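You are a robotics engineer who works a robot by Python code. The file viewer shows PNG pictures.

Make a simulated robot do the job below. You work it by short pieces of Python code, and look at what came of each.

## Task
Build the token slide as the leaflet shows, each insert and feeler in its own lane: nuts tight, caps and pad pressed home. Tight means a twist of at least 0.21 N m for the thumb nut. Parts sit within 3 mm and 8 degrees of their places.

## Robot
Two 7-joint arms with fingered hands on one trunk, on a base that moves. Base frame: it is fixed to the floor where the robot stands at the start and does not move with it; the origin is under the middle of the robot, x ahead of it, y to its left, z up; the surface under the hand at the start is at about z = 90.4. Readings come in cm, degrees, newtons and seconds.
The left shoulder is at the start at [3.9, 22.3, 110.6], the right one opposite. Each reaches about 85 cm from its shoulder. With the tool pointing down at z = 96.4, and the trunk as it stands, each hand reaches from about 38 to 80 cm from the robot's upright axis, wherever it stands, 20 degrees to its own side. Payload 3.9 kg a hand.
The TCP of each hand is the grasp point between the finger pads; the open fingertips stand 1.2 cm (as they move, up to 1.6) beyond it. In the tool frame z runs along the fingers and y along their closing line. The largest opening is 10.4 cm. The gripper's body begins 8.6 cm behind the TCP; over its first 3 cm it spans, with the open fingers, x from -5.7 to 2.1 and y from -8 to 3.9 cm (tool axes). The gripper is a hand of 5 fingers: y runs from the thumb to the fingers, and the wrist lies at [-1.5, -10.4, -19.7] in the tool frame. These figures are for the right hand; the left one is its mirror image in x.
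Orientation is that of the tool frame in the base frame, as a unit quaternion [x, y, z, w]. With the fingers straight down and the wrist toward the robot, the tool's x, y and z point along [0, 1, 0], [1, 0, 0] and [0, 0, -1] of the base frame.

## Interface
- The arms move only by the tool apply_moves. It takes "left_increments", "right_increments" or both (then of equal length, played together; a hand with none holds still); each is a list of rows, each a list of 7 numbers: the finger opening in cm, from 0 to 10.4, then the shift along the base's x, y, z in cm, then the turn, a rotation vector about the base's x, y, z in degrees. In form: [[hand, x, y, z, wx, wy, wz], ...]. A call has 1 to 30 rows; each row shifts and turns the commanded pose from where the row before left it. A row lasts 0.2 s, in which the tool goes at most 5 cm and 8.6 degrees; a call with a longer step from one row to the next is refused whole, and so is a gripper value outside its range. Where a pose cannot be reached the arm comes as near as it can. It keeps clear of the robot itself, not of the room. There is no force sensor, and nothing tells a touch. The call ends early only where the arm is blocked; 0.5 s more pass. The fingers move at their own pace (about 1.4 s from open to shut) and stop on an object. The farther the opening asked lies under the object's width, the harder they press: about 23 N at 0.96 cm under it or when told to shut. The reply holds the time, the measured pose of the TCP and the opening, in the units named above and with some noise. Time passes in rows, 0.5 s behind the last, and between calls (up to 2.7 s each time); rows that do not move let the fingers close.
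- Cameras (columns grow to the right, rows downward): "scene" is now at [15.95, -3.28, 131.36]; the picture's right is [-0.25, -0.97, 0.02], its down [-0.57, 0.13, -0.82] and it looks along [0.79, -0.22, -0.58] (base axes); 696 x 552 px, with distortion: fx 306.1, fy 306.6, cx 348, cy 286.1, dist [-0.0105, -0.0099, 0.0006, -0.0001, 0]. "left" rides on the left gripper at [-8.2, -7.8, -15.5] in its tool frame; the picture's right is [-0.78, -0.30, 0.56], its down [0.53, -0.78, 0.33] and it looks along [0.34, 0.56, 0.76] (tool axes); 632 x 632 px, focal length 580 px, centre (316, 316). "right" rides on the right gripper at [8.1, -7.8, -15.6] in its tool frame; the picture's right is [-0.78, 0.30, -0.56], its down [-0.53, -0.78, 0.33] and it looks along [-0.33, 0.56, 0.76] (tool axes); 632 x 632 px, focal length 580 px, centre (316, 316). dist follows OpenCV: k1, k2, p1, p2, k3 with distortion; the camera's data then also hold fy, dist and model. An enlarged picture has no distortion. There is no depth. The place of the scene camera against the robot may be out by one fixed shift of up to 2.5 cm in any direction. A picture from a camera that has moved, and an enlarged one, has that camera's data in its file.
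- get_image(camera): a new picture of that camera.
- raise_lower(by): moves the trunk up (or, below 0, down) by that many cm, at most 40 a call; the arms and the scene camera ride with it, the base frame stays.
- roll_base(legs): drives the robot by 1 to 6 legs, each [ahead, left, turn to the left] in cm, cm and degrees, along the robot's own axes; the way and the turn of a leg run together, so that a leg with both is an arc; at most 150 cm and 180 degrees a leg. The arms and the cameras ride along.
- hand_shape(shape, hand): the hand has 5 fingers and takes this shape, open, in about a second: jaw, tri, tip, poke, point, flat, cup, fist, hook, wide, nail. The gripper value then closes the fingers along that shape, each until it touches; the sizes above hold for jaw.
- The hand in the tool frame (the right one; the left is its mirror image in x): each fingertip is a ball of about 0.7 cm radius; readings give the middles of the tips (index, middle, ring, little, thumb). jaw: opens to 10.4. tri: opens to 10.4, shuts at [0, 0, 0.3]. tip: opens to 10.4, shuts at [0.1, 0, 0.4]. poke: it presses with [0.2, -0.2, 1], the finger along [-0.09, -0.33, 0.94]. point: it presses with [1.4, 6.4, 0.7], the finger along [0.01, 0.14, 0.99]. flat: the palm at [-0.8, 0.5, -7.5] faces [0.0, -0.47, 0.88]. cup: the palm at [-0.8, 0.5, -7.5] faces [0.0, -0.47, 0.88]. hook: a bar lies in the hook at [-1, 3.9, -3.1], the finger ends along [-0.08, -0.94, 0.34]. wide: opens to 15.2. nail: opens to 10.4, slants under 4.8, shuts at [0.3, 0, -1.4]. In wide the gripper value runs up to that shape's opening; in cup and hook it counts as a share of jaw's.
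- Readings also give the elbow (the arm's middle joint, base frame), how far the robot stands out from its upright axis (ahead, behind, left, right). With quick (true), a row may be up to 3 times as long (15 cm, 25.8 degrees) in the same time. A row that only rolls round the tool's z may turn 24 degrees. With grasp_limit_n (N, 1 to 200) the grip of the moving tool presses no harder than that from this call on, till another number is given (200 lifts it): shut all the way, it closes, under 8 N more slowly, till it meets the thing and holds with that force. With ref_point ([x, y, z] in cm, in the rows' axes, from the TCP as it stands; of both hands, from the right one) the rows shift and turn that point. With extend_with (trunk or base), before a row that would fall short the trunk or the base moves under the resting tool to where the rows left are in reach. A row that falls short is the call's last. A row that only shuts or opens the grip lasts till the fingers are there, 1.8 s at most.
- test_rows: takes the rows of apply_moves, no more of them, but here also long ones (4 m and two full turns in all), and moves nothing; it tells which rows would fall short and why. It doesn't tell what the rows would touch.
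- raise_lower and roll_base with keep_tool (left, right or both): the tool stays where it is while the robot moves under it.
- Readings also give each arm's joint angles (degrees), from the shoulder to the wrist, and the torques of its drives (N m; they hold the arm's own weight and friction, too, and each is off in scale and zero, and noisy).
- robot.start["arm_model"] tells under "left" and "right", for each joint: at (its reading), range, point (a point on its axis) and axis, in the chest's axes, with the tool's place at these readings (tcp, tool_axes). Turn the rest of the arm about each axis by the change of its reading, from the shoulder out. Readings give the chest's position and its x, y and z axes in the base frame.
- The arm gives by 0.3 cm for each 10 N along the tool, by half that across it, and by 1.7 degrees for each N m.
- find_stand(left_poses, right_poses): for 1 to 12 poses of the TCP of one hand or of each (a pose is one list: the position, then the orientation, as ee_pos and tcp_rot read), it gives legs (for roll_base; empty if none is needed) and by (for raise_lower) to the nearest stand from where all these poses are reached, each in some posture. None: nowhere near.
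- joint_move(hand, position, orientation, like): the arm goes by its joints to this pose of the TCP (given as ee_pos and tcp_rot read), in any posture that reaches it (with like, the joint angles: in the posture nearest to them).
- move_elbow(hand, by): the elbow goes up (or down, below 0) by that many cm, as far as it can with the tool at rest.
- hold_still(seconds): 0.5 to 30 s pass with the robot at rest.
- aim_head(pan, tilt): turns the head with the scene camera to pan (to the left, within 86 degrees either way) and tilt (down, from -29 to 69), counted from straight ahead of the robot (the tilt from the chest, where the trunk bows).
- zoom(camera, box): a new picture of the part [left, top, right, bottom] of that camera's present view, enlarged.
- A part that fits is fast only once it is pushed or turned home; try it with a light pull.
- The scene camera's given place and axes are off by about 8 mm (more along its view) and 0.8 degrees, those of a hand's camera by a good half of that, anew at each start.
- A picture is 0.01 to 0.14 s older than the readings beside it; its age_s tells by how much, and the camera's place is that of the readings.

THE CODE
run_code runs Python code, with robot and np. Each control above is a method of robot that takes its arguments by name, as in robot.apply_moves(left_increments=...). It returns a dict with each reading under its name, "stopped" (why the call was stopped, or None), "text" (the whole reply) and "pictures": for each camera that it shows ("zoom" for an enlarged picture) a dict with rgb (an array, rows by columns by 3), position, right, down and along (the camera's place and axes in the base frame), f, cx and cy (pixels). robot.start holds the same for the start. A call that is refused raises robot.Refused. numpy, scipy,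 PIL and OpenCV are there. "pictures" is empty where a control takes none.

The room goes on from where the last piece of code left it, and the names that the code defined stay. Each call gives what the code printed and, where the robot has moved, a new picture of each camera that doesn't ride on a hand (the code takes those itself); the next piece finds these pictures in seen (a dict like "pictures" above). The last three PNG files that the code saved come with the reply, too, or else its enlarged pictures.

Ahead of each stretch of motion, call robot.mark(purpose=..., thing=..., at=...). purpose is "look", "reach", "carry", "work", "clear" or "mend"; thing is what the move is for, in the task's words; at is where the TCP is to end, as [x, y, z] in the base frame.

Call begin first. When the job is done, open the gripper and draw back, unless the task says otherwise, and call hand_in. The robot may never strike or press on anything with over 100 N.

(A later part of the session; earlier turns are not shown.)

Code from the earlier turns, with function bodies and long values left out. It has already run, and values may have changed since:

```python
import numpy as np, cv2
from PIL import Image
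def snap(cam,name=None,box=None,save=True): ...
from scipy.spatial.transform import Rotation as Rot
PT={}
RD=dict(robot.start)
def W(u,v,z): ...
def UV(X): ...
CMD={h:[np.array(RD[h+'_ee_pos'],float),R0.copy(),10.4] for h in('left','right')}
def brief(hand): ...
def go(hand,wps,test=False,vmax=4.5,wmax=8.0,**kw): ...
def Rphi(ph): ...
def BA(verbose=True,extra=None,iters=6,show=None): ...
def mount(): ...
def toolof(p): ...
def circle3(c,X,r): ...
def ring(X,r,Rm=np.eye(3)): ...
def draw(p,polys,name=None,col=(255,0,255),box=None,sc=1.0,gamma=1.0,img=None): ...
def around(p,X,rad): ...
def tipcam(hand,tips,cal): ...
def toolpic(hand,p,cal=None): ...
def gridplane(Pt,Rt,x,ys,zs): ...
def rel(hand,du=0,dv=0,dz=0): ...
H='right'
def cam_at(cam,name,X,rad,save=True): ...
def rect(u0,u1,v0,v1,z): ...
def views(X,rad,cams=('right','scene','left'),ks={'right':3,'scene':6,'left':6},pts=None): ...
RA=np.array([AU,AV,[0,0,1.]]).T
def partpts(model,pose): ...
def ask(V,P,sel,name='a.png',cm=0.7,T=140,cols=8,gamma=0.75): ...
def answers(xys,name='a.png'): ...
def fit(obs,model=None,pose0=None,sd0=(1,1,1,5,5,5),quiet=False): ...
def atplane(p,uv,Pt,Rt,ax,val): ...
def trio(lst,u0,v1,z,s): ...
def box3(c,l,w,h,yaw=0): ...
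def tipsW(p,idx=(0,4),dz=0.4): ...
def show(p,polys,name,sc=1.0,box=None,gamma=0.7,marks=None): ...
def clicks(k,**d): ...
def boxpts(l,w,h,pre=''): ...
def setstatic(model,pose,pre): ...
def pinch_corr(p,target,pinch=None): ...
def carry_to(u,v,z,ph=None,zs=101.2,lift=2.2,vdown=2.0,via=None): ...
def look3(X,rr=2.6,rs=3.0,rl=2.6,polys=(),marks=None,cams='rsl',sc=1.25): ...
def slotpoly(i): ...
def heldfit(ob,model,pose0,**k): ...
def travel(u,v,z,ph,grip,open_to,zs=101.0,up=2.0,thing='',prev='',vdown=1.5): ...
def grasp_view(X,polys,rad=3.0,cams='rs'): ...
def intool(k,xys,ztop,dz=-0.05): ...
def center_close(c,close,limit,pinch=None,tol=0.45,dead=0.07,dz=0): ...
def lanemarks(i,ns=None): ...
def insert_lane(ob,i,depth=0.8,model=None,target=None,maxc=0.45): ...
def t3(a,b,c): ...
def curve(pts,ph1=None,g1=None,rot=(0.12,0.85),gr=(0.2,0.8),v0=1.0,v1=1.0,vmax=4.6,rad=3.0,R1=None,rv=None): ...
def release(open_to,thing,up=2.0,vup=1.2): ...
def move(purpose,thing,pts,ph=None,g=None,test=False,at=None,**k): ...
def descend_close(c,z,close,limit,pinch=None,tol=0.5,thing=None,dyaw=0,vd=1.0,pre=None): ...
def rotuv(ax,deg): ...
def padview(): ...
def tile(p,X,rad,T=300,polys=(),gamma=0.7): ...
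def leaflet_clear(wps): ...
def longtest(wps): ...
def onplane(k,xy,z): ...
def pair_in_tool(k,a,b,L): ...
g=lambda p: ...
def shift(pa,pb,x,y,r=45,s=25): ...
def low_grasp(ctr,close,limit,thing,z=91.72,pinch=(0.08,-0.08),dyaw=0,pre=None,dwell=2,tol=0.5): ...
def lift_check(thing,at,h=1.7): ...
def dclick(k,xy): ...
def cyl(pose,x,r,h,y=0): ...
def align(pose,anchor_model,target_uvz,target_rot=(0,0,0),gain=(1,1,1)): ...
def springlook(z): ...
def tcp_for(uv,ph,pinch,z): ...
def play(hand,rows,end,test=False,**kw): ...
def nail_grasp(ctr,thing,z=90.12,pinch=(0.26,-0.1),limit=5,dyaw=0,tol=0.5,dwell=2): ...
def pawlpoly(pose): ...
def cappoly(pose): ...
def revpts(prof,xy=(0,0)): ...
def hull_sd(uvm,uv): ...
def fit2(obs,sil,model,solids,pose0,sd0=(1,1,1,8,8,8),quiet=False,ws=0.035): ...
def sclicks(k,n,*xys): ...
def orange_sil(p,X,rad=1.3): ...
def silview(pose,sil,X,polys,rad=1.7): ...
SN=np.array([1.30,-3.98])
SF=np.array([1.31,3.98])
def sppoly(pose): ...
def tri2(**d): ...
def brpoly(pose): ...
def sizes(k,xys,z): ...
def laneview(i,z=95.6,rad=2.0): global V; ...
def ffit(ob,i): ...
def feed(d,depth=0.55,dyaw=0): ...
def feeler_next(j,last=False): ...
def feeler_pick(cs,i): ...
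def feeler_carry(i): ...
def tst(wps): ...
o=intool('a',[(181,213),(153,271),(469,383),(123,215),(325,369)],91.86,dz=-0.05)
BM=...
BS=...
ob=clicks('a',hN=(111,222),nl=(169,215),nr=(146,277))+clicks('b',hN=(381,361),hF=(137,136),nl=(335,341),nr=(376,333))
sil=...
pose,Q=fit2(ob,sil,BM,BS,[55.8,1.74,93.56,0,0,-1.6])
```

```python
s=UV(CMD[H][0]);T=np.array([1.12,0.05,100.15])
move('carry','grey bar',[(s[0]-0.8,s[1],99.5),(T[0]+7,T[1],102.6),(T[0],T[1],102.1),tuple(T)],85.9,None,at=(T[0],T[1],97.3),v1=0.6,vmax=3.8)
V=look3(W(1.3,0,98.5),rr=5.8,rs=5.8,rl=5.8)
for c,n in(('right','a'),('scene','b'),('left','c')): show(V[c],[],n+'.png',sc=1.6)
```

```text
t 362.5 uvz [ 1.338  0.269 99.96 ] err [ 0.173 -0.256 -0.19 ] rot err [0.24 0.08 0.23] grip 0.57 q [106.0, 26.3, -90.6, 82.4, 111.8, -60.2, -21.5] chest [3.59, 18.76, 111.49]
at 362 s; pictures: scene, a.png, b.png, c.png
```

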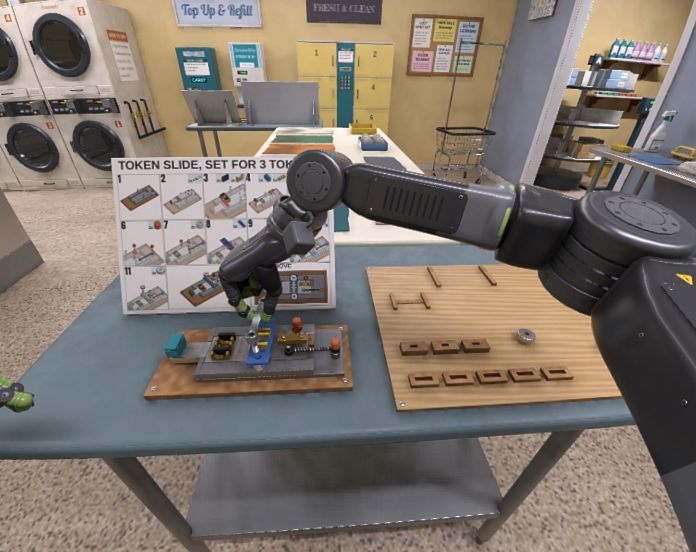

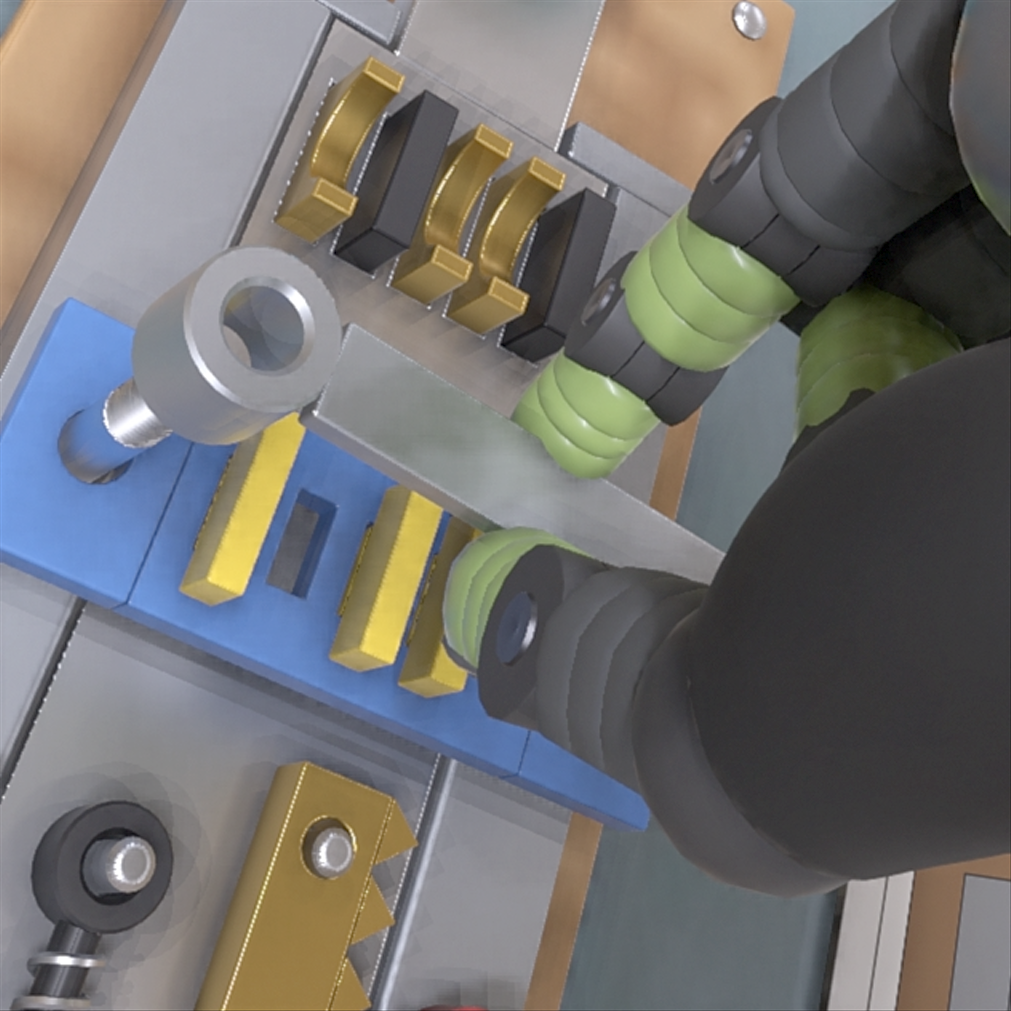

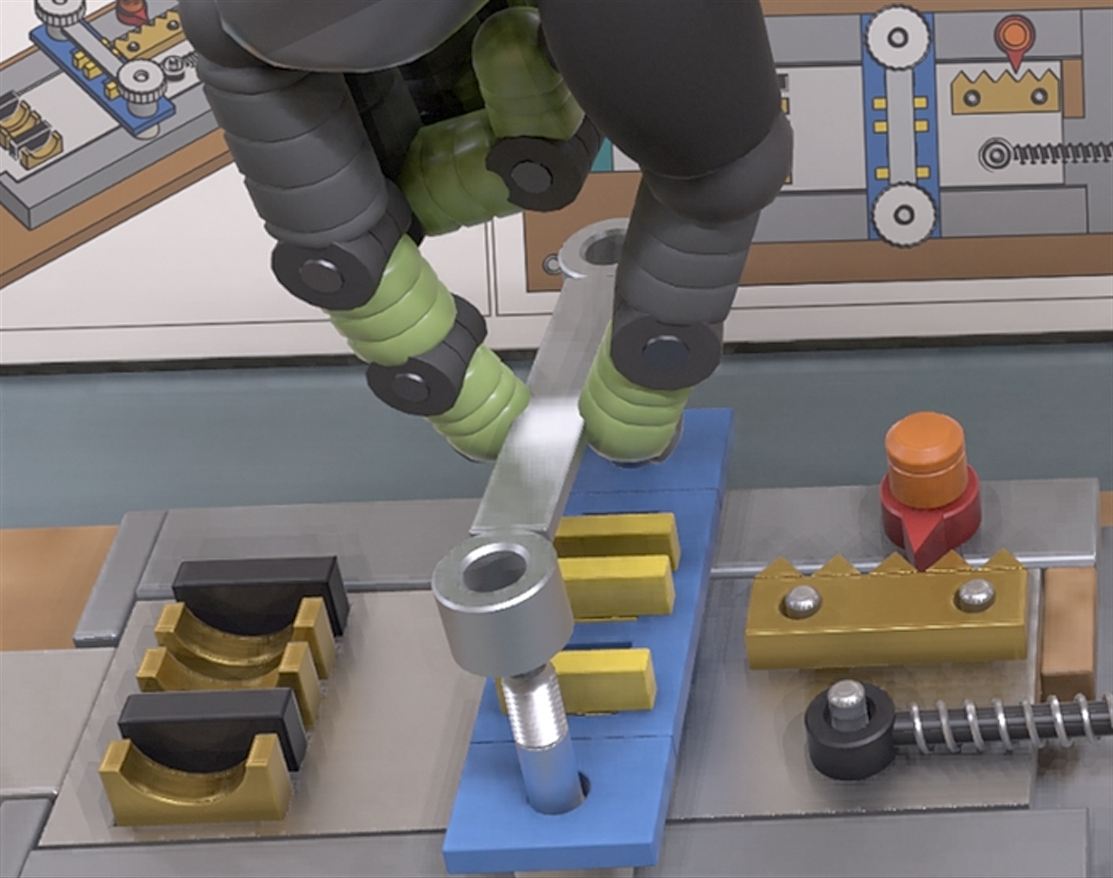

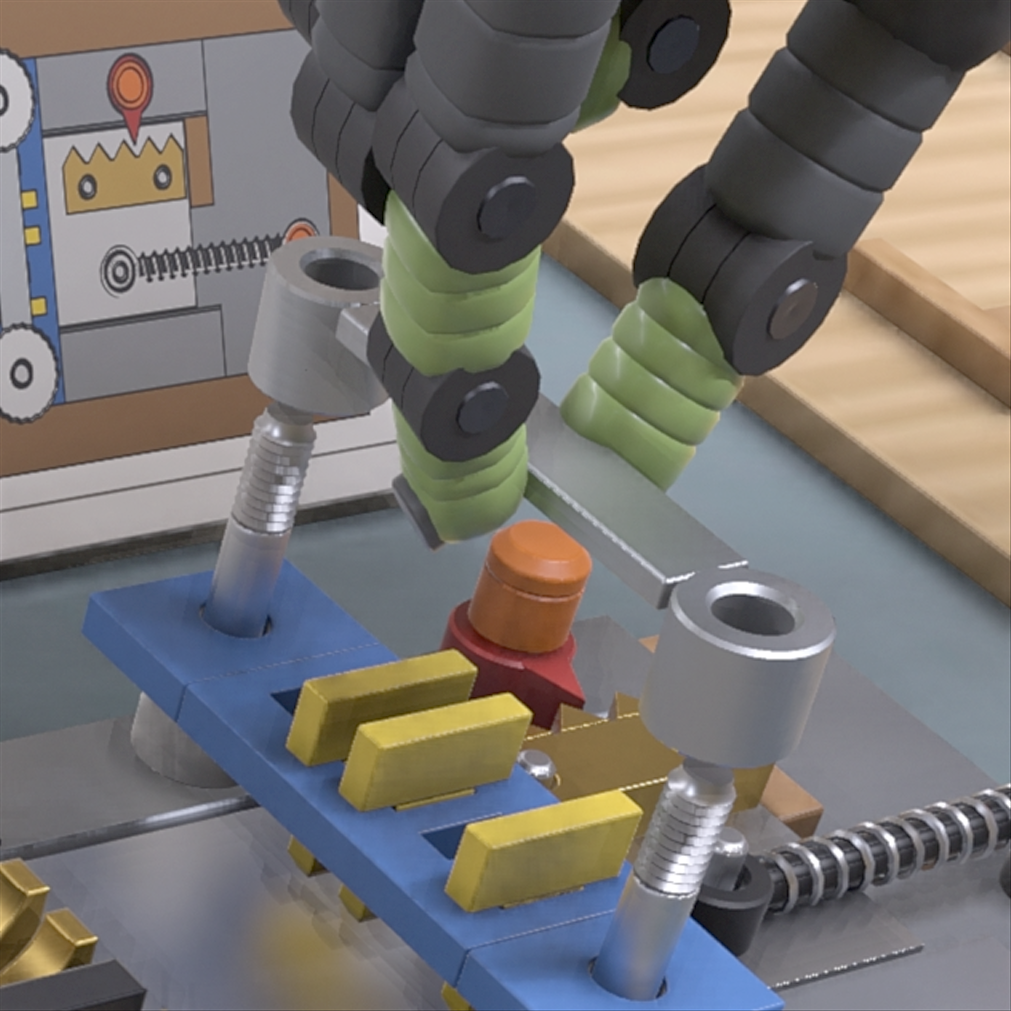

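```python
for n,S_ in(('N',SN),('F',SF)): PT['thr'+n]=W(*S_,96.35)
ob=clicks('a',hN=(267,326),nl=(351,324),nr=(314,415),thrN=(133,412),zqp3=(133,861),zqp1=(337,849))
ob+=clicks('b',hN=(494,568),hF=(608,248),nl=(472,528),nr=(547,531),fl=(567,279),thrN=(543,737),zqp1=(802,596),zqp2=(976,590),zqp3=(846,691))
ob+=clicks('c',hN=(752,609),hF=(341,269),nl=(667,583),nr=(748,565),fl=(343,308),thrN=(665,882),thrF=(260,523))
sil=sclicks('a','bossN',(133,355),(150,310),(190,275),(255,248),(320,280),(341,340),(300,408),(225,444),(185,437),(145,395))+sclicks('a','studN',(75,415),(100,476),(150,450))
sil+=sclicks('b','bossN',(432,585),(449,645),(475,672),(510,677),(555,660),(574,620),(560,570))+sclicks('b','studN',(517,745),(529,800),(570,740),(582,790))
sil+=sclicks('c','bossN',(672,600),(640,700),(660,740),(730,767),(785,757),(806,720),(835,630),(760,570))+sclicks('c','bossF',(270,265),(249,370),(270,400),(320,417),(370,410),(330,237))+sclicks('c','studF',(228,525),(208,610),(290,540),(268,615))+sclicks('c','studN',(632,885),(602,970),(693,905),(665,975))
pose,Q=fit2(ob,sil,BM,BS,[1.3,0,99.6,0,0,0]);print({k:Q[k].round(2) for k in('bN','bF','hN','hF')},UV(CMD[H][0]))
def barpoly(pose):
    P=partpts(BM,pose);Rm=RA@Rot.from_euler('xyz',pose[3:],degrees=True).as_matrix()
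    return [np.array([P[k] for k in('nl','nr','fr','fl','nl')])]+[ring(P[k],0.88,Rm) for k in('hN','hF','bN','bF')]
silview(pose,sil,W(1.3,0,98),barpoly(pose)+[ring(W(*S_,z),0.39) for S_ in(SN,SF) for z in(96.35,97.6)],rad=5.5)
```

```text
pose [ 1.356  0.088 99.627 -1.472 -2.932 -3.263] sd [0.011 0.011 0.016 0.122 0.479 0.117]
res r.hN:0.02 r.nl:0.03 r.nr:0.04 r.thrN:0.06 r.zqp3:0.04 r.zqp1:0.04 s.hN:0.01 s.hF:0.05 s.nl:0.04 s.nr:0.06 s.fl:0.03 s.thrN:0.09 s.zqp1:0.04 s.zqp2:0.04 s.zqp3:0.07 l.hN:0.04 l.hF:0.02 l.nl:0.05 l.nr:0.04 l.fl:0.01 l.thrN:0.04 l.thrF:0.03 | sil r.bossN(10):0.000/0.013 r.studN(3):0.028/0.020 s.bossN(7):0.005/0.023 s.studN(4):0.002/0.009 l.bossN(8):-0.005/0.014 l.bossF(6):-0.006/0.016 l.studF(4):-0.002/0.012 l.studN(4):-0.035/0.020
{'bN': array([ 1.19, -3.93, 98.35]), 'bF': array([ 1.66,  4.03, 98.15]), 'hN': array([ 1.12, -3.89, 99.73]), 'hF': array([ 1.59,  4.07, 99.52])} [  1.12   0.05 100.15]
at 362 s; pictures: d.png
```

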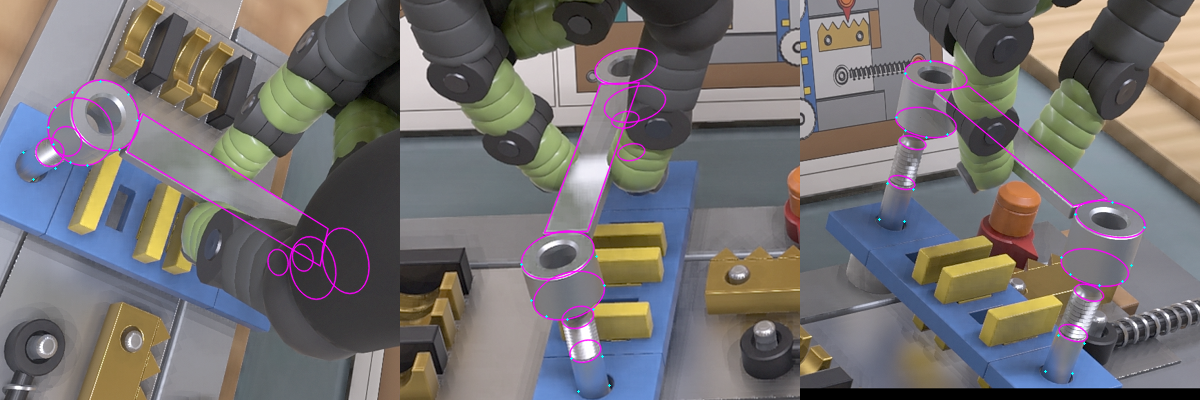

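```python
P,R_=align(pose,(0,0,-1.38),(1.305,0,97.9),(0,0,0),gain=(1,0.85,1));print(UV(P))
go(H,[((P+CMD[H][0])/2,Rot.from_rotvec(Rot.from_matrix(R_@CMD[H][1].T).as_rotvec()/2).as_matrix()@CMD[H][1],None,0.3),(P,R_,None,0.3)])
V=look3(W(1.3,0,98.3),rr=5.8,rs=5.8,rl=5.8)
for c,n in(('right','a'),('scene','b'),('left','c')): show(V[c],[],n+'.png',sc=1.6)
```

```text
[ 1.084 -0.065 99.811]
t 363.5 uvz [ 1.222  0.185 99.62 ] err [ 0.219 -0.184 -0.191] rot err [-0.03  0.31  0.14] grip 0.57 q [104.4, 27.5, -89.2, 83.7, 112.1, -58.8, -25.4] chest [3.61, 18.77, 111.48]
at 363 s; pictures: scene, a.png, b.png, c.png
```

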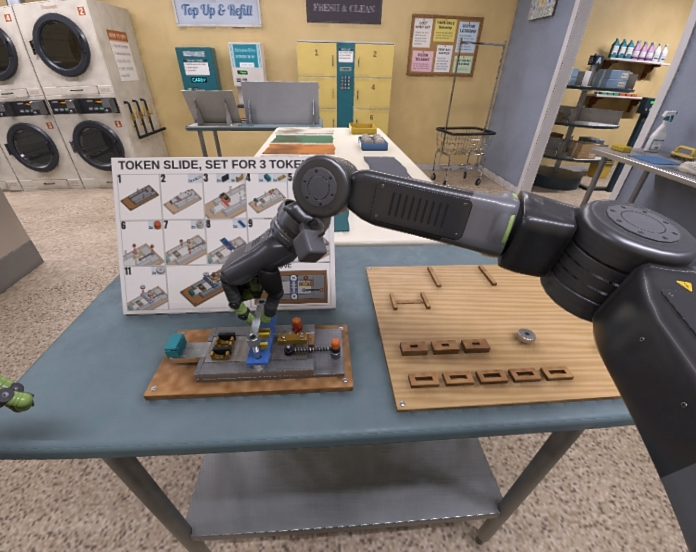

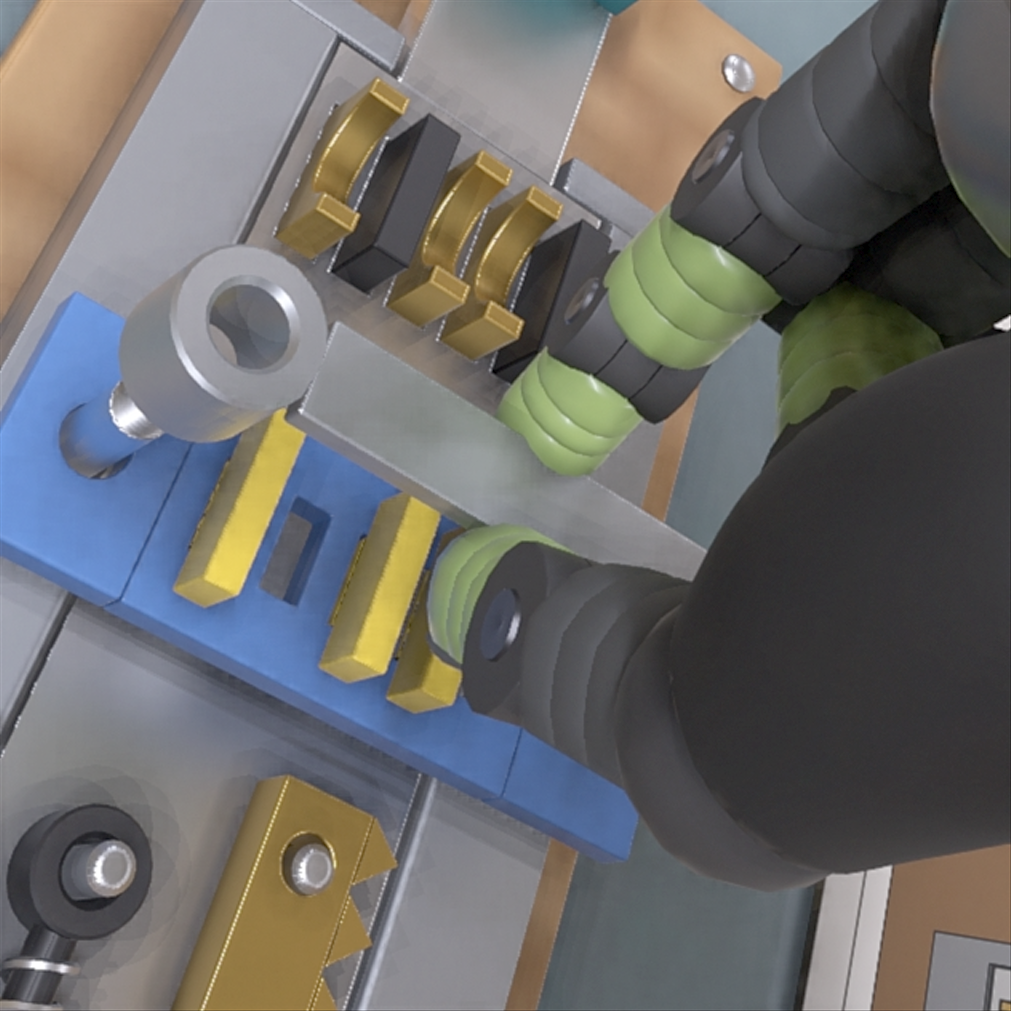

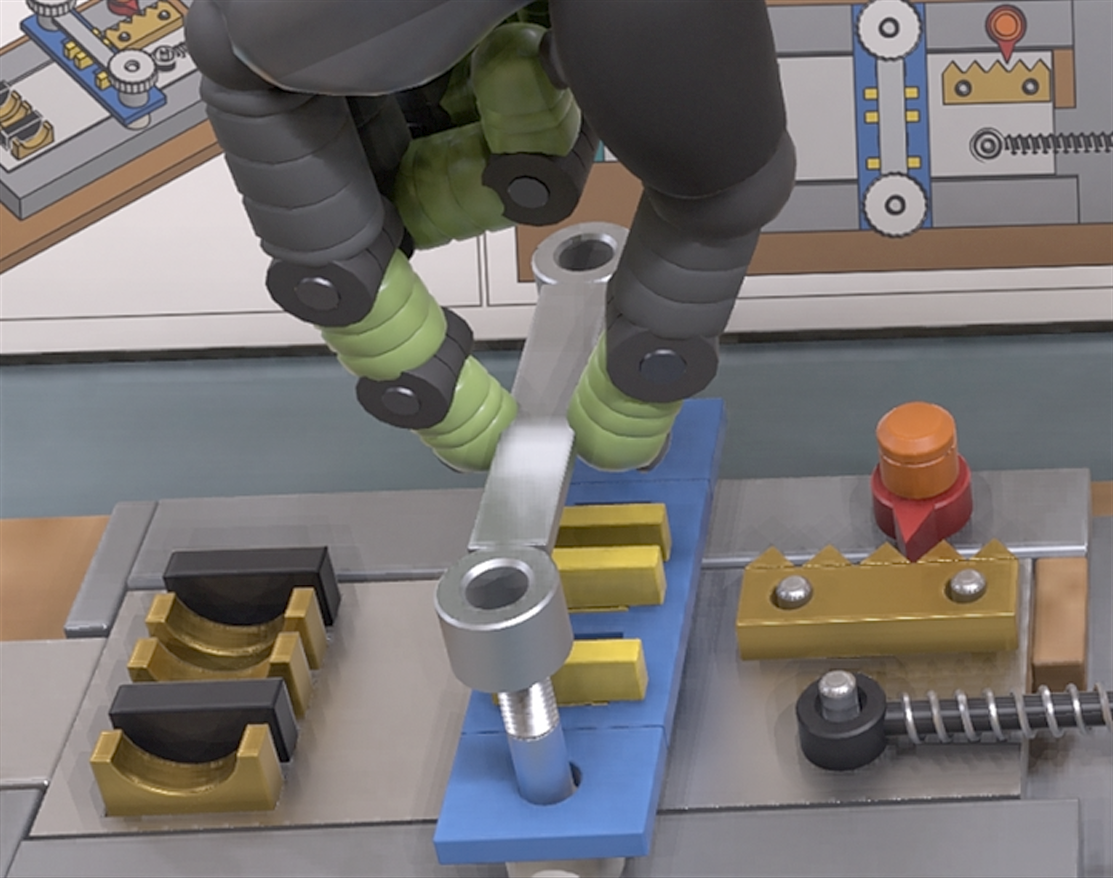

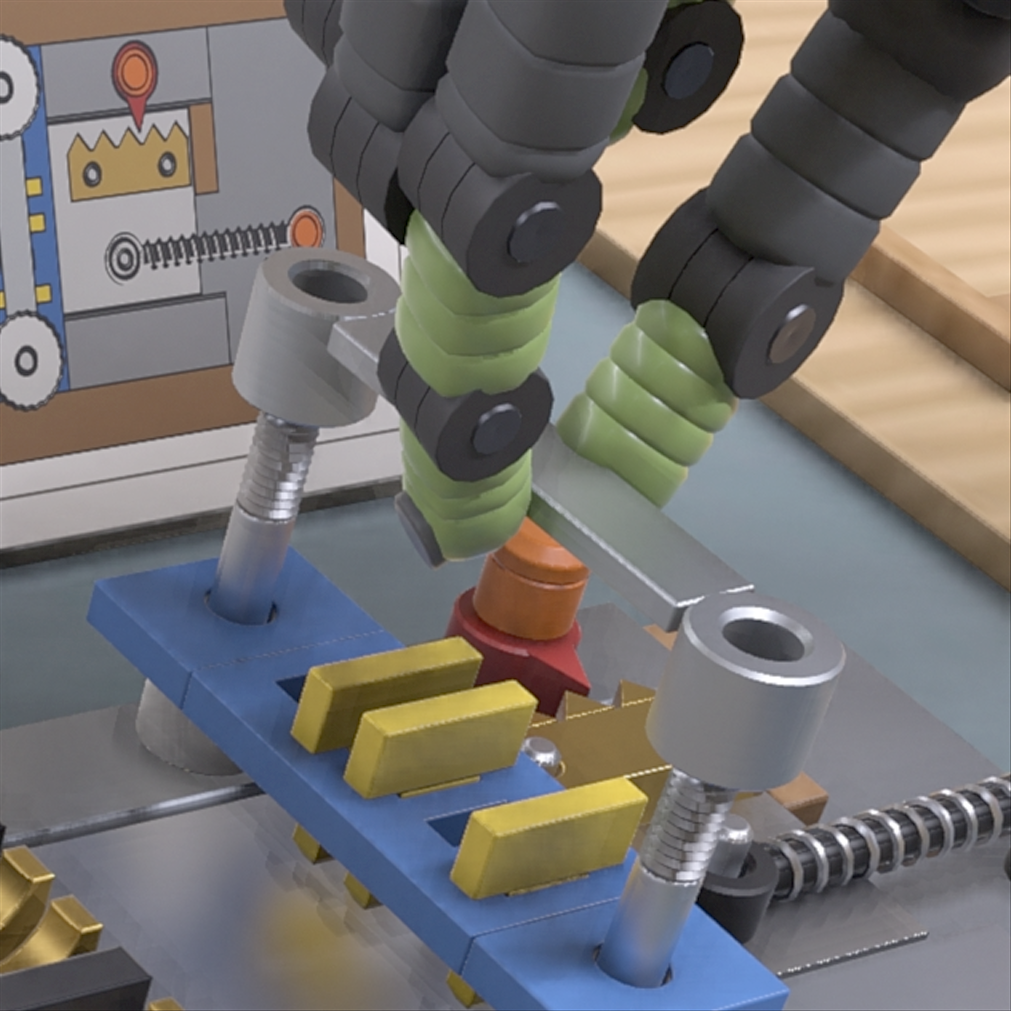

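```python
ob=clicks('a',hN=(254,324),nl=(337,321),nr=(301,411),thrN=(138,407),zqp3=(114,866),zqp1=(316,868))
ob+=clicks('b',hN=(497,585),hF=(586,253),nl=(469,547),nr=(547,544),fl=(542,285),thrN=(533,727),zqp1=(793,586),zqp2=(967,580),zqp3=(837,680))
ob+=clicks('c',hN=(765,637),hF=(330,283),nl=(675,605),nr=(754,587),fl=(336,320),thrN=(671,869),thrF=(265,510))
sil=sclicks('a','bossN',(120,352),(137,308),(177,273),(240,245),(305,277),(328,335),(287,405),(212,441),(172,435),(132,392))+sclicks('a','studN',(78,410),(102,472),(152,443))
sil+=sclicks('b','bossN',(434,603),(451,664),(475,688),(510,692),(555,675),(574,638),(559,580))+sclicks('b','studN',(507,735),(519,790),(560,730),(572,780))+sclicks('b','bossF',(532,262),(550,237),(595,222))
sil+=sclicks('c','bossN',(684,620),(647,722),(668,762),(740,790),(793,781),(815,745),(845,660),(775,598))+sclicks('c','bossF',(261,270),(233,372),(255,406),(310,427),(360,418),(320,250))+sclicks('c','studF',(233,512),(213,597),(295,527),(273,602))+sclicks('c','studN',(639,872),(608,960),(701,890),(673,962))
pose,Q=fit2(ob,sil,BM,BS,[1.3,0,99.3,0,0,0]);print({k:Q[k].round(2) for k in('bN','bF','hN','hF')},UV(CMD[H][0]))
```

```text
pose [ 1.275 -0.056 99.33  -0.109 -0.801 -0.439] sd [0.011 0.01  0.015 0.116 0.477 0.11 ]
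res r.hN:0.01 r.nl:0.03 r.nr:0.03 r.thrN:0.06 r.zqp3:0.06 r.zqp1:0.02 s.hN:0.02 s.hF:0.03 s.nl:0.01 s.nr:0.05 s.fl:0.04 s.thrN:0.08 s.zqp1:0.05 s.zqp2:0.04 s.zqp3:0.09 l.hN:0.03 l.hF:0.03 l.nl:0.05 l.nr:0.01 l.fl:0.02 l.thrN:0.04 l.thrF:0.03 | sil r.bossN(10):0.004/0.012 r.studN(3):0.020/0.021 s.bossN(7):0.001/0.021 s.studN(4):0.002/0.011 s.bossF(3):-0.003/0.010 l.bossN(8):-0.002/0.017 l.bossF(6):-0.021/0.017 l.studF(4):-0.003/0.012 l.studN(4):-0.033/0.026
{'bN': array([ 1.26, -4.05, 97.96]), 'bF': array([ 1.32,  3.93, 97.94]), 'hN': array([ 1.24, -4.05, 99.34]), 'hF': array([ 1.31,  3.93, 99.32])} [ 1.084 -0.065 99.811]
at 363 s; pictures: none, as the robot has not moved
```

```python
t0=RD['right_joint torques']
go(H,[(rel(H,0.015,0.05,-0.15),None,None,0.2),(rel(H,0.015,0.05,-0.8),None,None,0.17),(rel(H,0.015,0.05,-1.3),None,None,0.25)])
print(np.array(RD['right_joint torques'])-t0,RD['right_fingertips'][0],RD['right_fingertips'][4],UV(CMD[H][0]))
V=look3(W(1.3,0,97.5),rr=5.8,rs=5.8,rl=5.8)
```

```text
t 365.2 uvz [ 1.188 -0.005 98.42 ] err [-0.007 -0.089 -0.091] rot err [-0.02  0.32 -0.08] grip 0.57 q [103.1, 27.6, -89.5, 84.0, 111.1, -57.9, -25.6] chest [3.61, 18.77, 111.48]
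[-0.46 -0.06  0.01  0.26  0.01  0.03 -0.03] [0.08, 0.95, 0.4] [0.14, -1.19, 0.26] [ 1.099 -0.015 98.511]
at 365 s; pictures: scene, a.png, b.png, c.png
```

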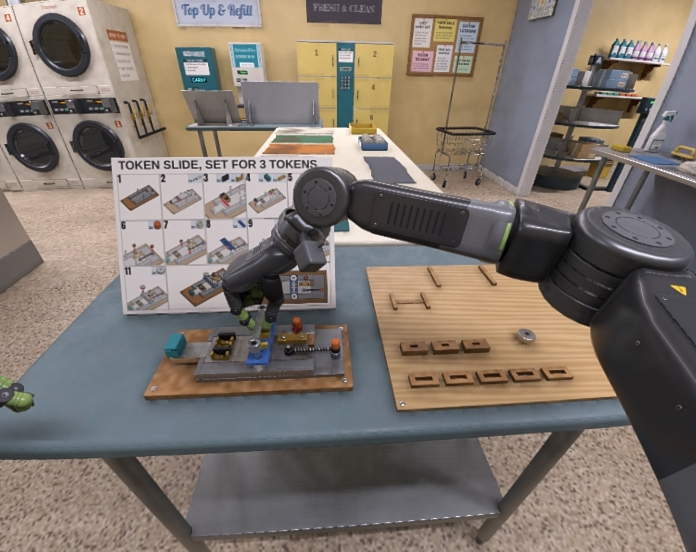

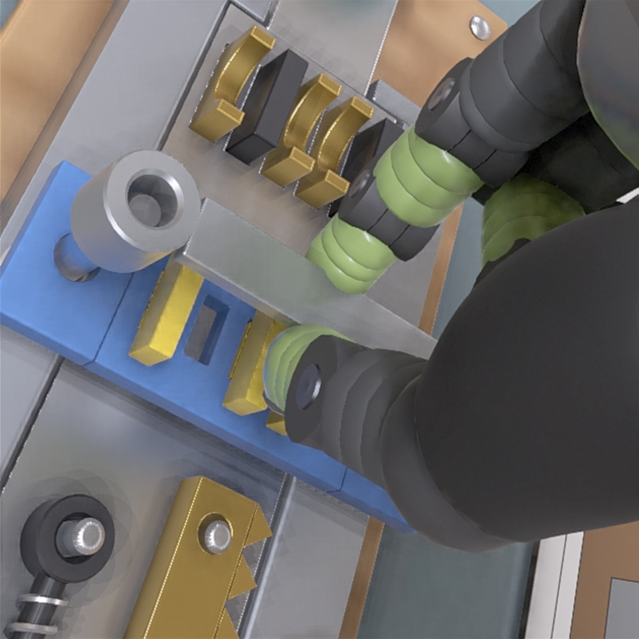

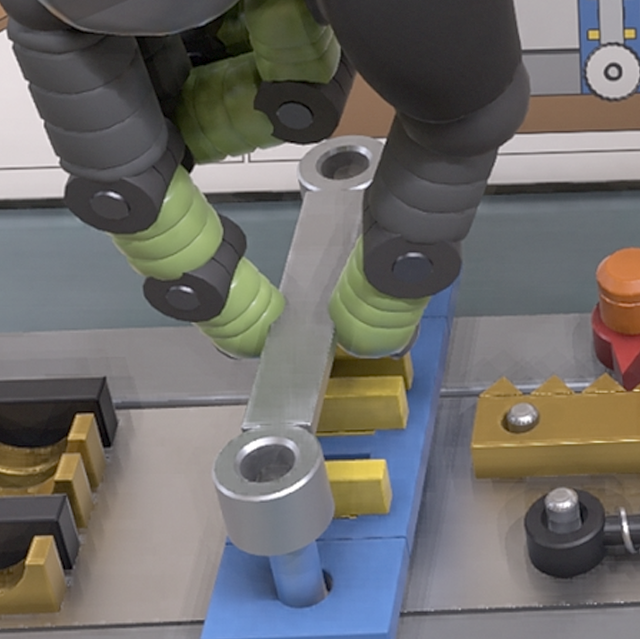

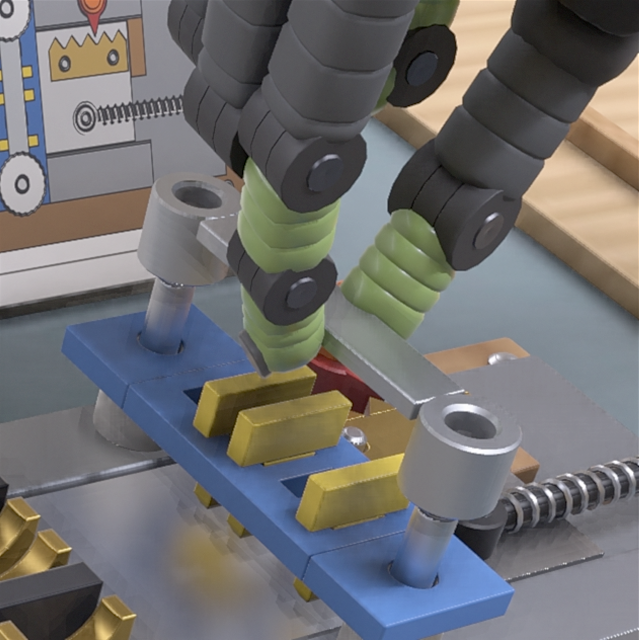

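```python
P=CMD[H][0].copy();t0=RD['right_joint torques']
go(H,[(np.r_[P[:2],97.3],None,None,0.3)]);print(np.array(RD['right_joint torques'])-t0)
robot.mark(purpose='clear',thing='grey bar',at=[float(P[0]),float(P[1]),99.3])
go(H,[(None,None,2.4),(np.r_[P[:2],99.3],None,None,0.9)])
NA=np.array([47.53,1.38]);NB=np.array([61.30,-1.89])
s=UV(CMD[H][0]);T=np.array([NA[0]-0.05,NA[1]+0.08,94.3])
move('reach','thumb nut',[(s[0]+0.6,s[1],100.8),(T[0]-5,T[1],98.8),(T[0],T[1],96.4),tuple(T)],90,4.2,at=(T[0],T[1],92.25),v1=0.7)
V=grasp_view(W(*NA,91.4),[ring(W(*NA,91.97),1.45),ring(W(*NA,90.52),1.45)],rad=3.4);look3(W(1.3,0,95.8),rl=5.5,cams='l');
```

```text
t 366.3 uvz [ 1.27  -0.009 97.24 ] err [-0.027 -0.169 -0.06 ] rot err [-0.15  0.22 -0.09] grip 0.57 q [101.9, 27.8, -89.8, 84.5, 110.2, -56.8, -25.6] chest [3.6, 18.76, 111.49]
[-0.84 -0.9  -0.52  0.2  -0.09 -0.02  0.02]
t 368.5 uvz [ 1.222  0.236 99.27 ] err [ 0.223 -0.169 -0.03 ] rot err [-0.15  0.22 -0.09] grip 2.52 q [103.3, 27.4, -88.5, 83.6, 111.1, -59.0, -25.4] chest [3.59, 18.77, 111.49]
t 372.6 uvz [47.604  1.694 94.03 ] err [ 0.206 -0.167 -0.27 ] rot err [-0.01 -0.11  0.04] grip 4.14 q [92.6, 72.9, -82.0, 70.1, 123.9, -89.2, -80.7] chest [3.3, 18.64, 111.85]
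at 373 s; pictures: scene, a.png, b.png, c.png
```

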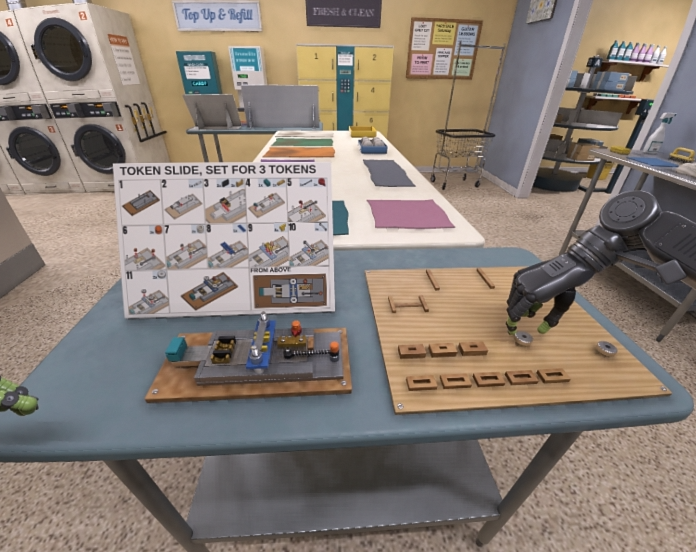

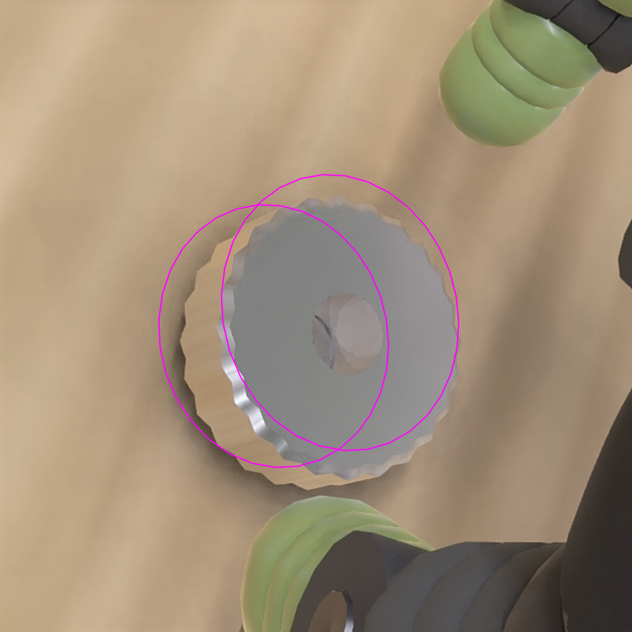

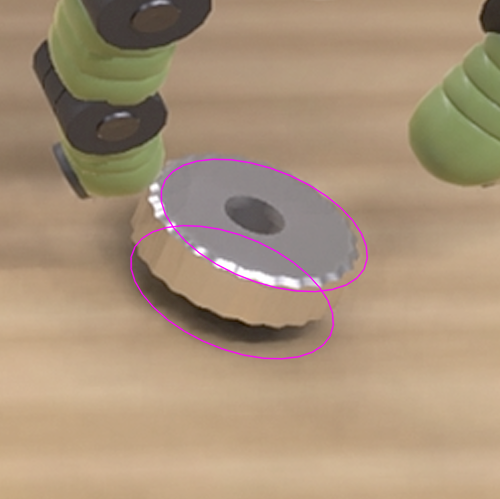

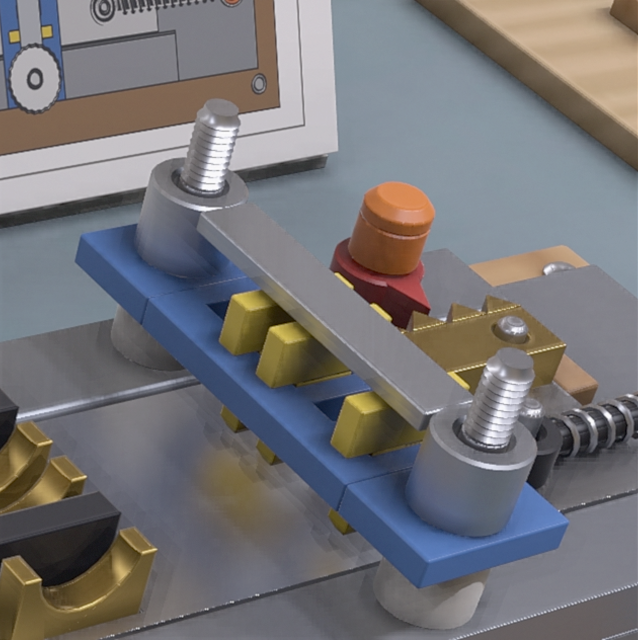

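```python
c=intool('a',[(348,334)],91.95,dz=-0.1)[0]
for n,S_ in(('F',SF),('N',SN)):
    for p0,p1 in((130,-90),(120,-120),(150,-60)):
        print(n,p0,p1,end=': ')
        tst([(W(47,1.4,100),Rphi(90)),(W(*S_,102),Rphi(p0)),(W(*S_,99),Rphi(p0))]+[(W(*S_,98.3),Rphi(p)) for p in np.arange(p0-15,p1-1,-15)])
```

```text
in tool [[0.1, -0.07, 2.25]] mean [ 0.1  -0.07  2.25]
F 130 -90: every row is in reach

F 120 -120: right hand would fall short: row 18, 19 (row 18: joint 2, 6 at its end (1 is at the shoulder); short by 0.1 cm and 16.0 degrees; no clear posture reaches the last pose from here; it does with the base 10.0 cm ahead and 0.0 to the left; it does with the tool turned by [23.0, -20.0, 0.0] degrees about the base axes; with extend_with the robot looks for a place from which the rows are in reach)

F 150 -60: right hand would fall short: row 2, 3 (row 2: joint 6 at its end (1 is at the shoulder); short by 2.5 cm and 3.0 degrees; another posture of the arm reaches the last pose; with extend_with the robot looks for a place from which the rows are in reach)

N 130 -90: every row is in reach

N 120 -120: every row is in reach

N 150 -60: every row is in reach
at 373 s; pictures: scene
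```

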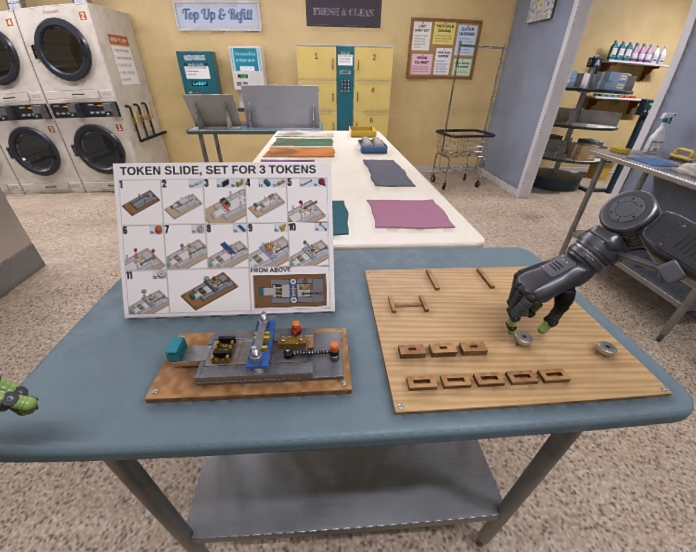

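```python
descend_close(c,92.25,0.0,12,pinch=(0.04,-0.11),thing='thumb nut',vd=0.55)
robot.mark(purpose='carry',thing='thumb nut',at=[float(x) for x in W(*SF,99.2)])
go(H,[(None,None,None),(rel(H,0,0,0.4),None,None,0.4),(rel(H,0,0,1.8),None,None,0.7)]);print(RD['right_fingertips'][0],RD['right_fingertips'][4])
V=grasp_view(CMD[H][0]-[0,0,0.8],[],rad=3.2)
```

```text
centre by uv [-0.04 -0.06 -0.  ]
t 375.6 uvz [47.558  1.461 92.27 ] err [ 0.031 -0.131  0.02 ] rot err [-0.01 -0.11  0.04] grip 2.53 q [89.9, 73.7, -80.4, 71.5, 123.7, -87.6, -81.1] chest [3.4, 18.51, 111.28]
[0.0, 1.89, 0.37] [0.01, -1.96, 0.31]
t 376.8 uvz [47.498  1.612 93.92 ] err [ 0.191 -0.101 -0.13 ] rot err [-0.01 -0.11  0.04] grip 2.57 q [91.5, 73.4, -79.2, 71.0, 123.2, -89.9, -79.7] chest [3.4, 18.52, 111.28]
[0.16, 1.91, 0.37] [0.01, -1.96, 0.31]
at 377 s; pictures: scene, a.png, b.png
```

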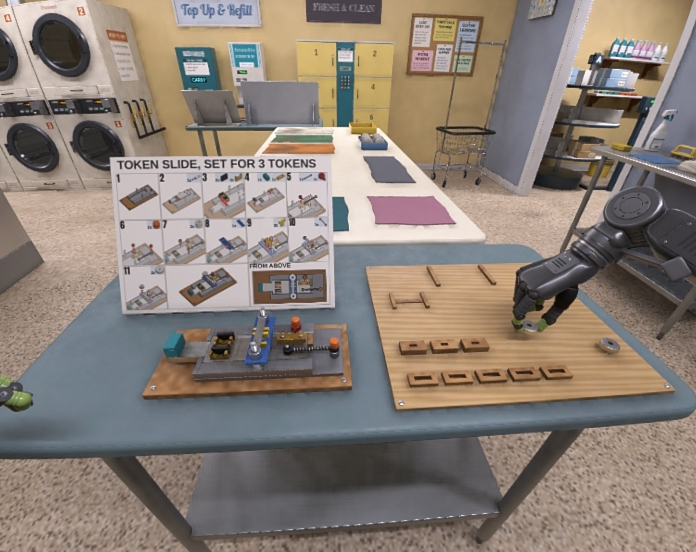

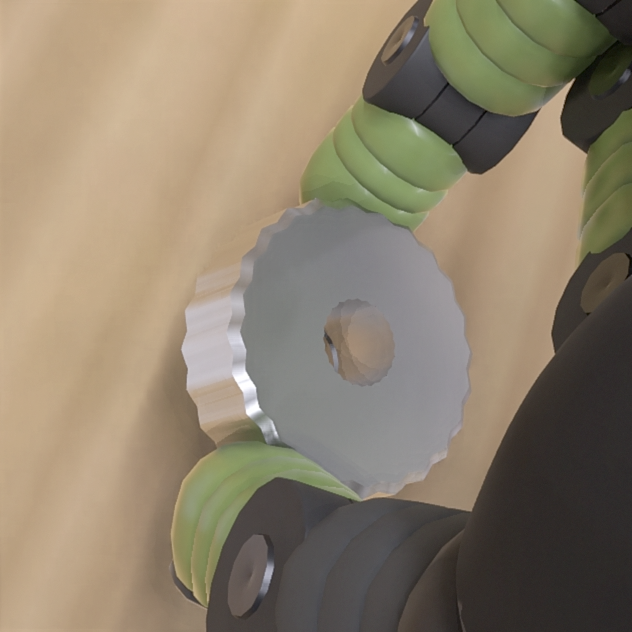

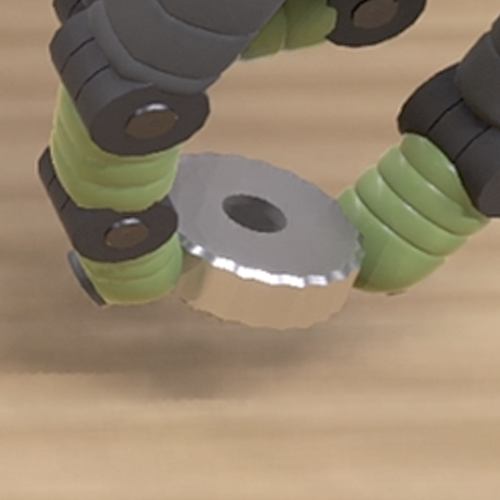

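```python
s=UV(CMD[H][0]);T=tcp_for(SF-[0.05,0.03],115,(0.04,-0.11),99.85);print(T)
move('carry','thumb nut',[(s[0]-0.8,s[1],99.0),(T[0]+7,T[1]-0.3,102.2),(T[0],T[1],101.8),tuple(T)],115,None,at=(T[0],T[1],99.2),v1=0.6,vmax=4.0,rot=(0.35,0.85))
def nutview(S_,z=98.2,rad=2.6):
    global V
    V=look3(W(*S_,z),rr=rad,rs=rad,rl=rad)
    for c,n in(('right','a'),('scene','b'),('left','c')):
        p=V[c];b=around(p,W(*S_,z),rad);b=[max(0,b[0]),max(0,b[1]),min(p['rgb'].shape[1],b[2]),min(p['rgb'].shape[0],b[3])]
        show(p,[],n+'.png',box=b,sc=min(800/(b[2]-b[0]),800/(b[3]-b[1])))
nutview(SF,98.0,2.8)
```

```text
[ 1.143  3.94  99.85 ]
t 381.4 uvz [ 1.239  4.162 99.71 ] err [ 0.2   -0.136 -0.14 ] rot err [-0.23 -0.03  0.2 ] grip 2.63 q [100.1, 12.6, -79.9, 50.2, 119.7, -85.5, -64.5] chest [3.53, 18.74, 111.15]
at 381 s; pictures: scene, a.png, b.png, c.png
```

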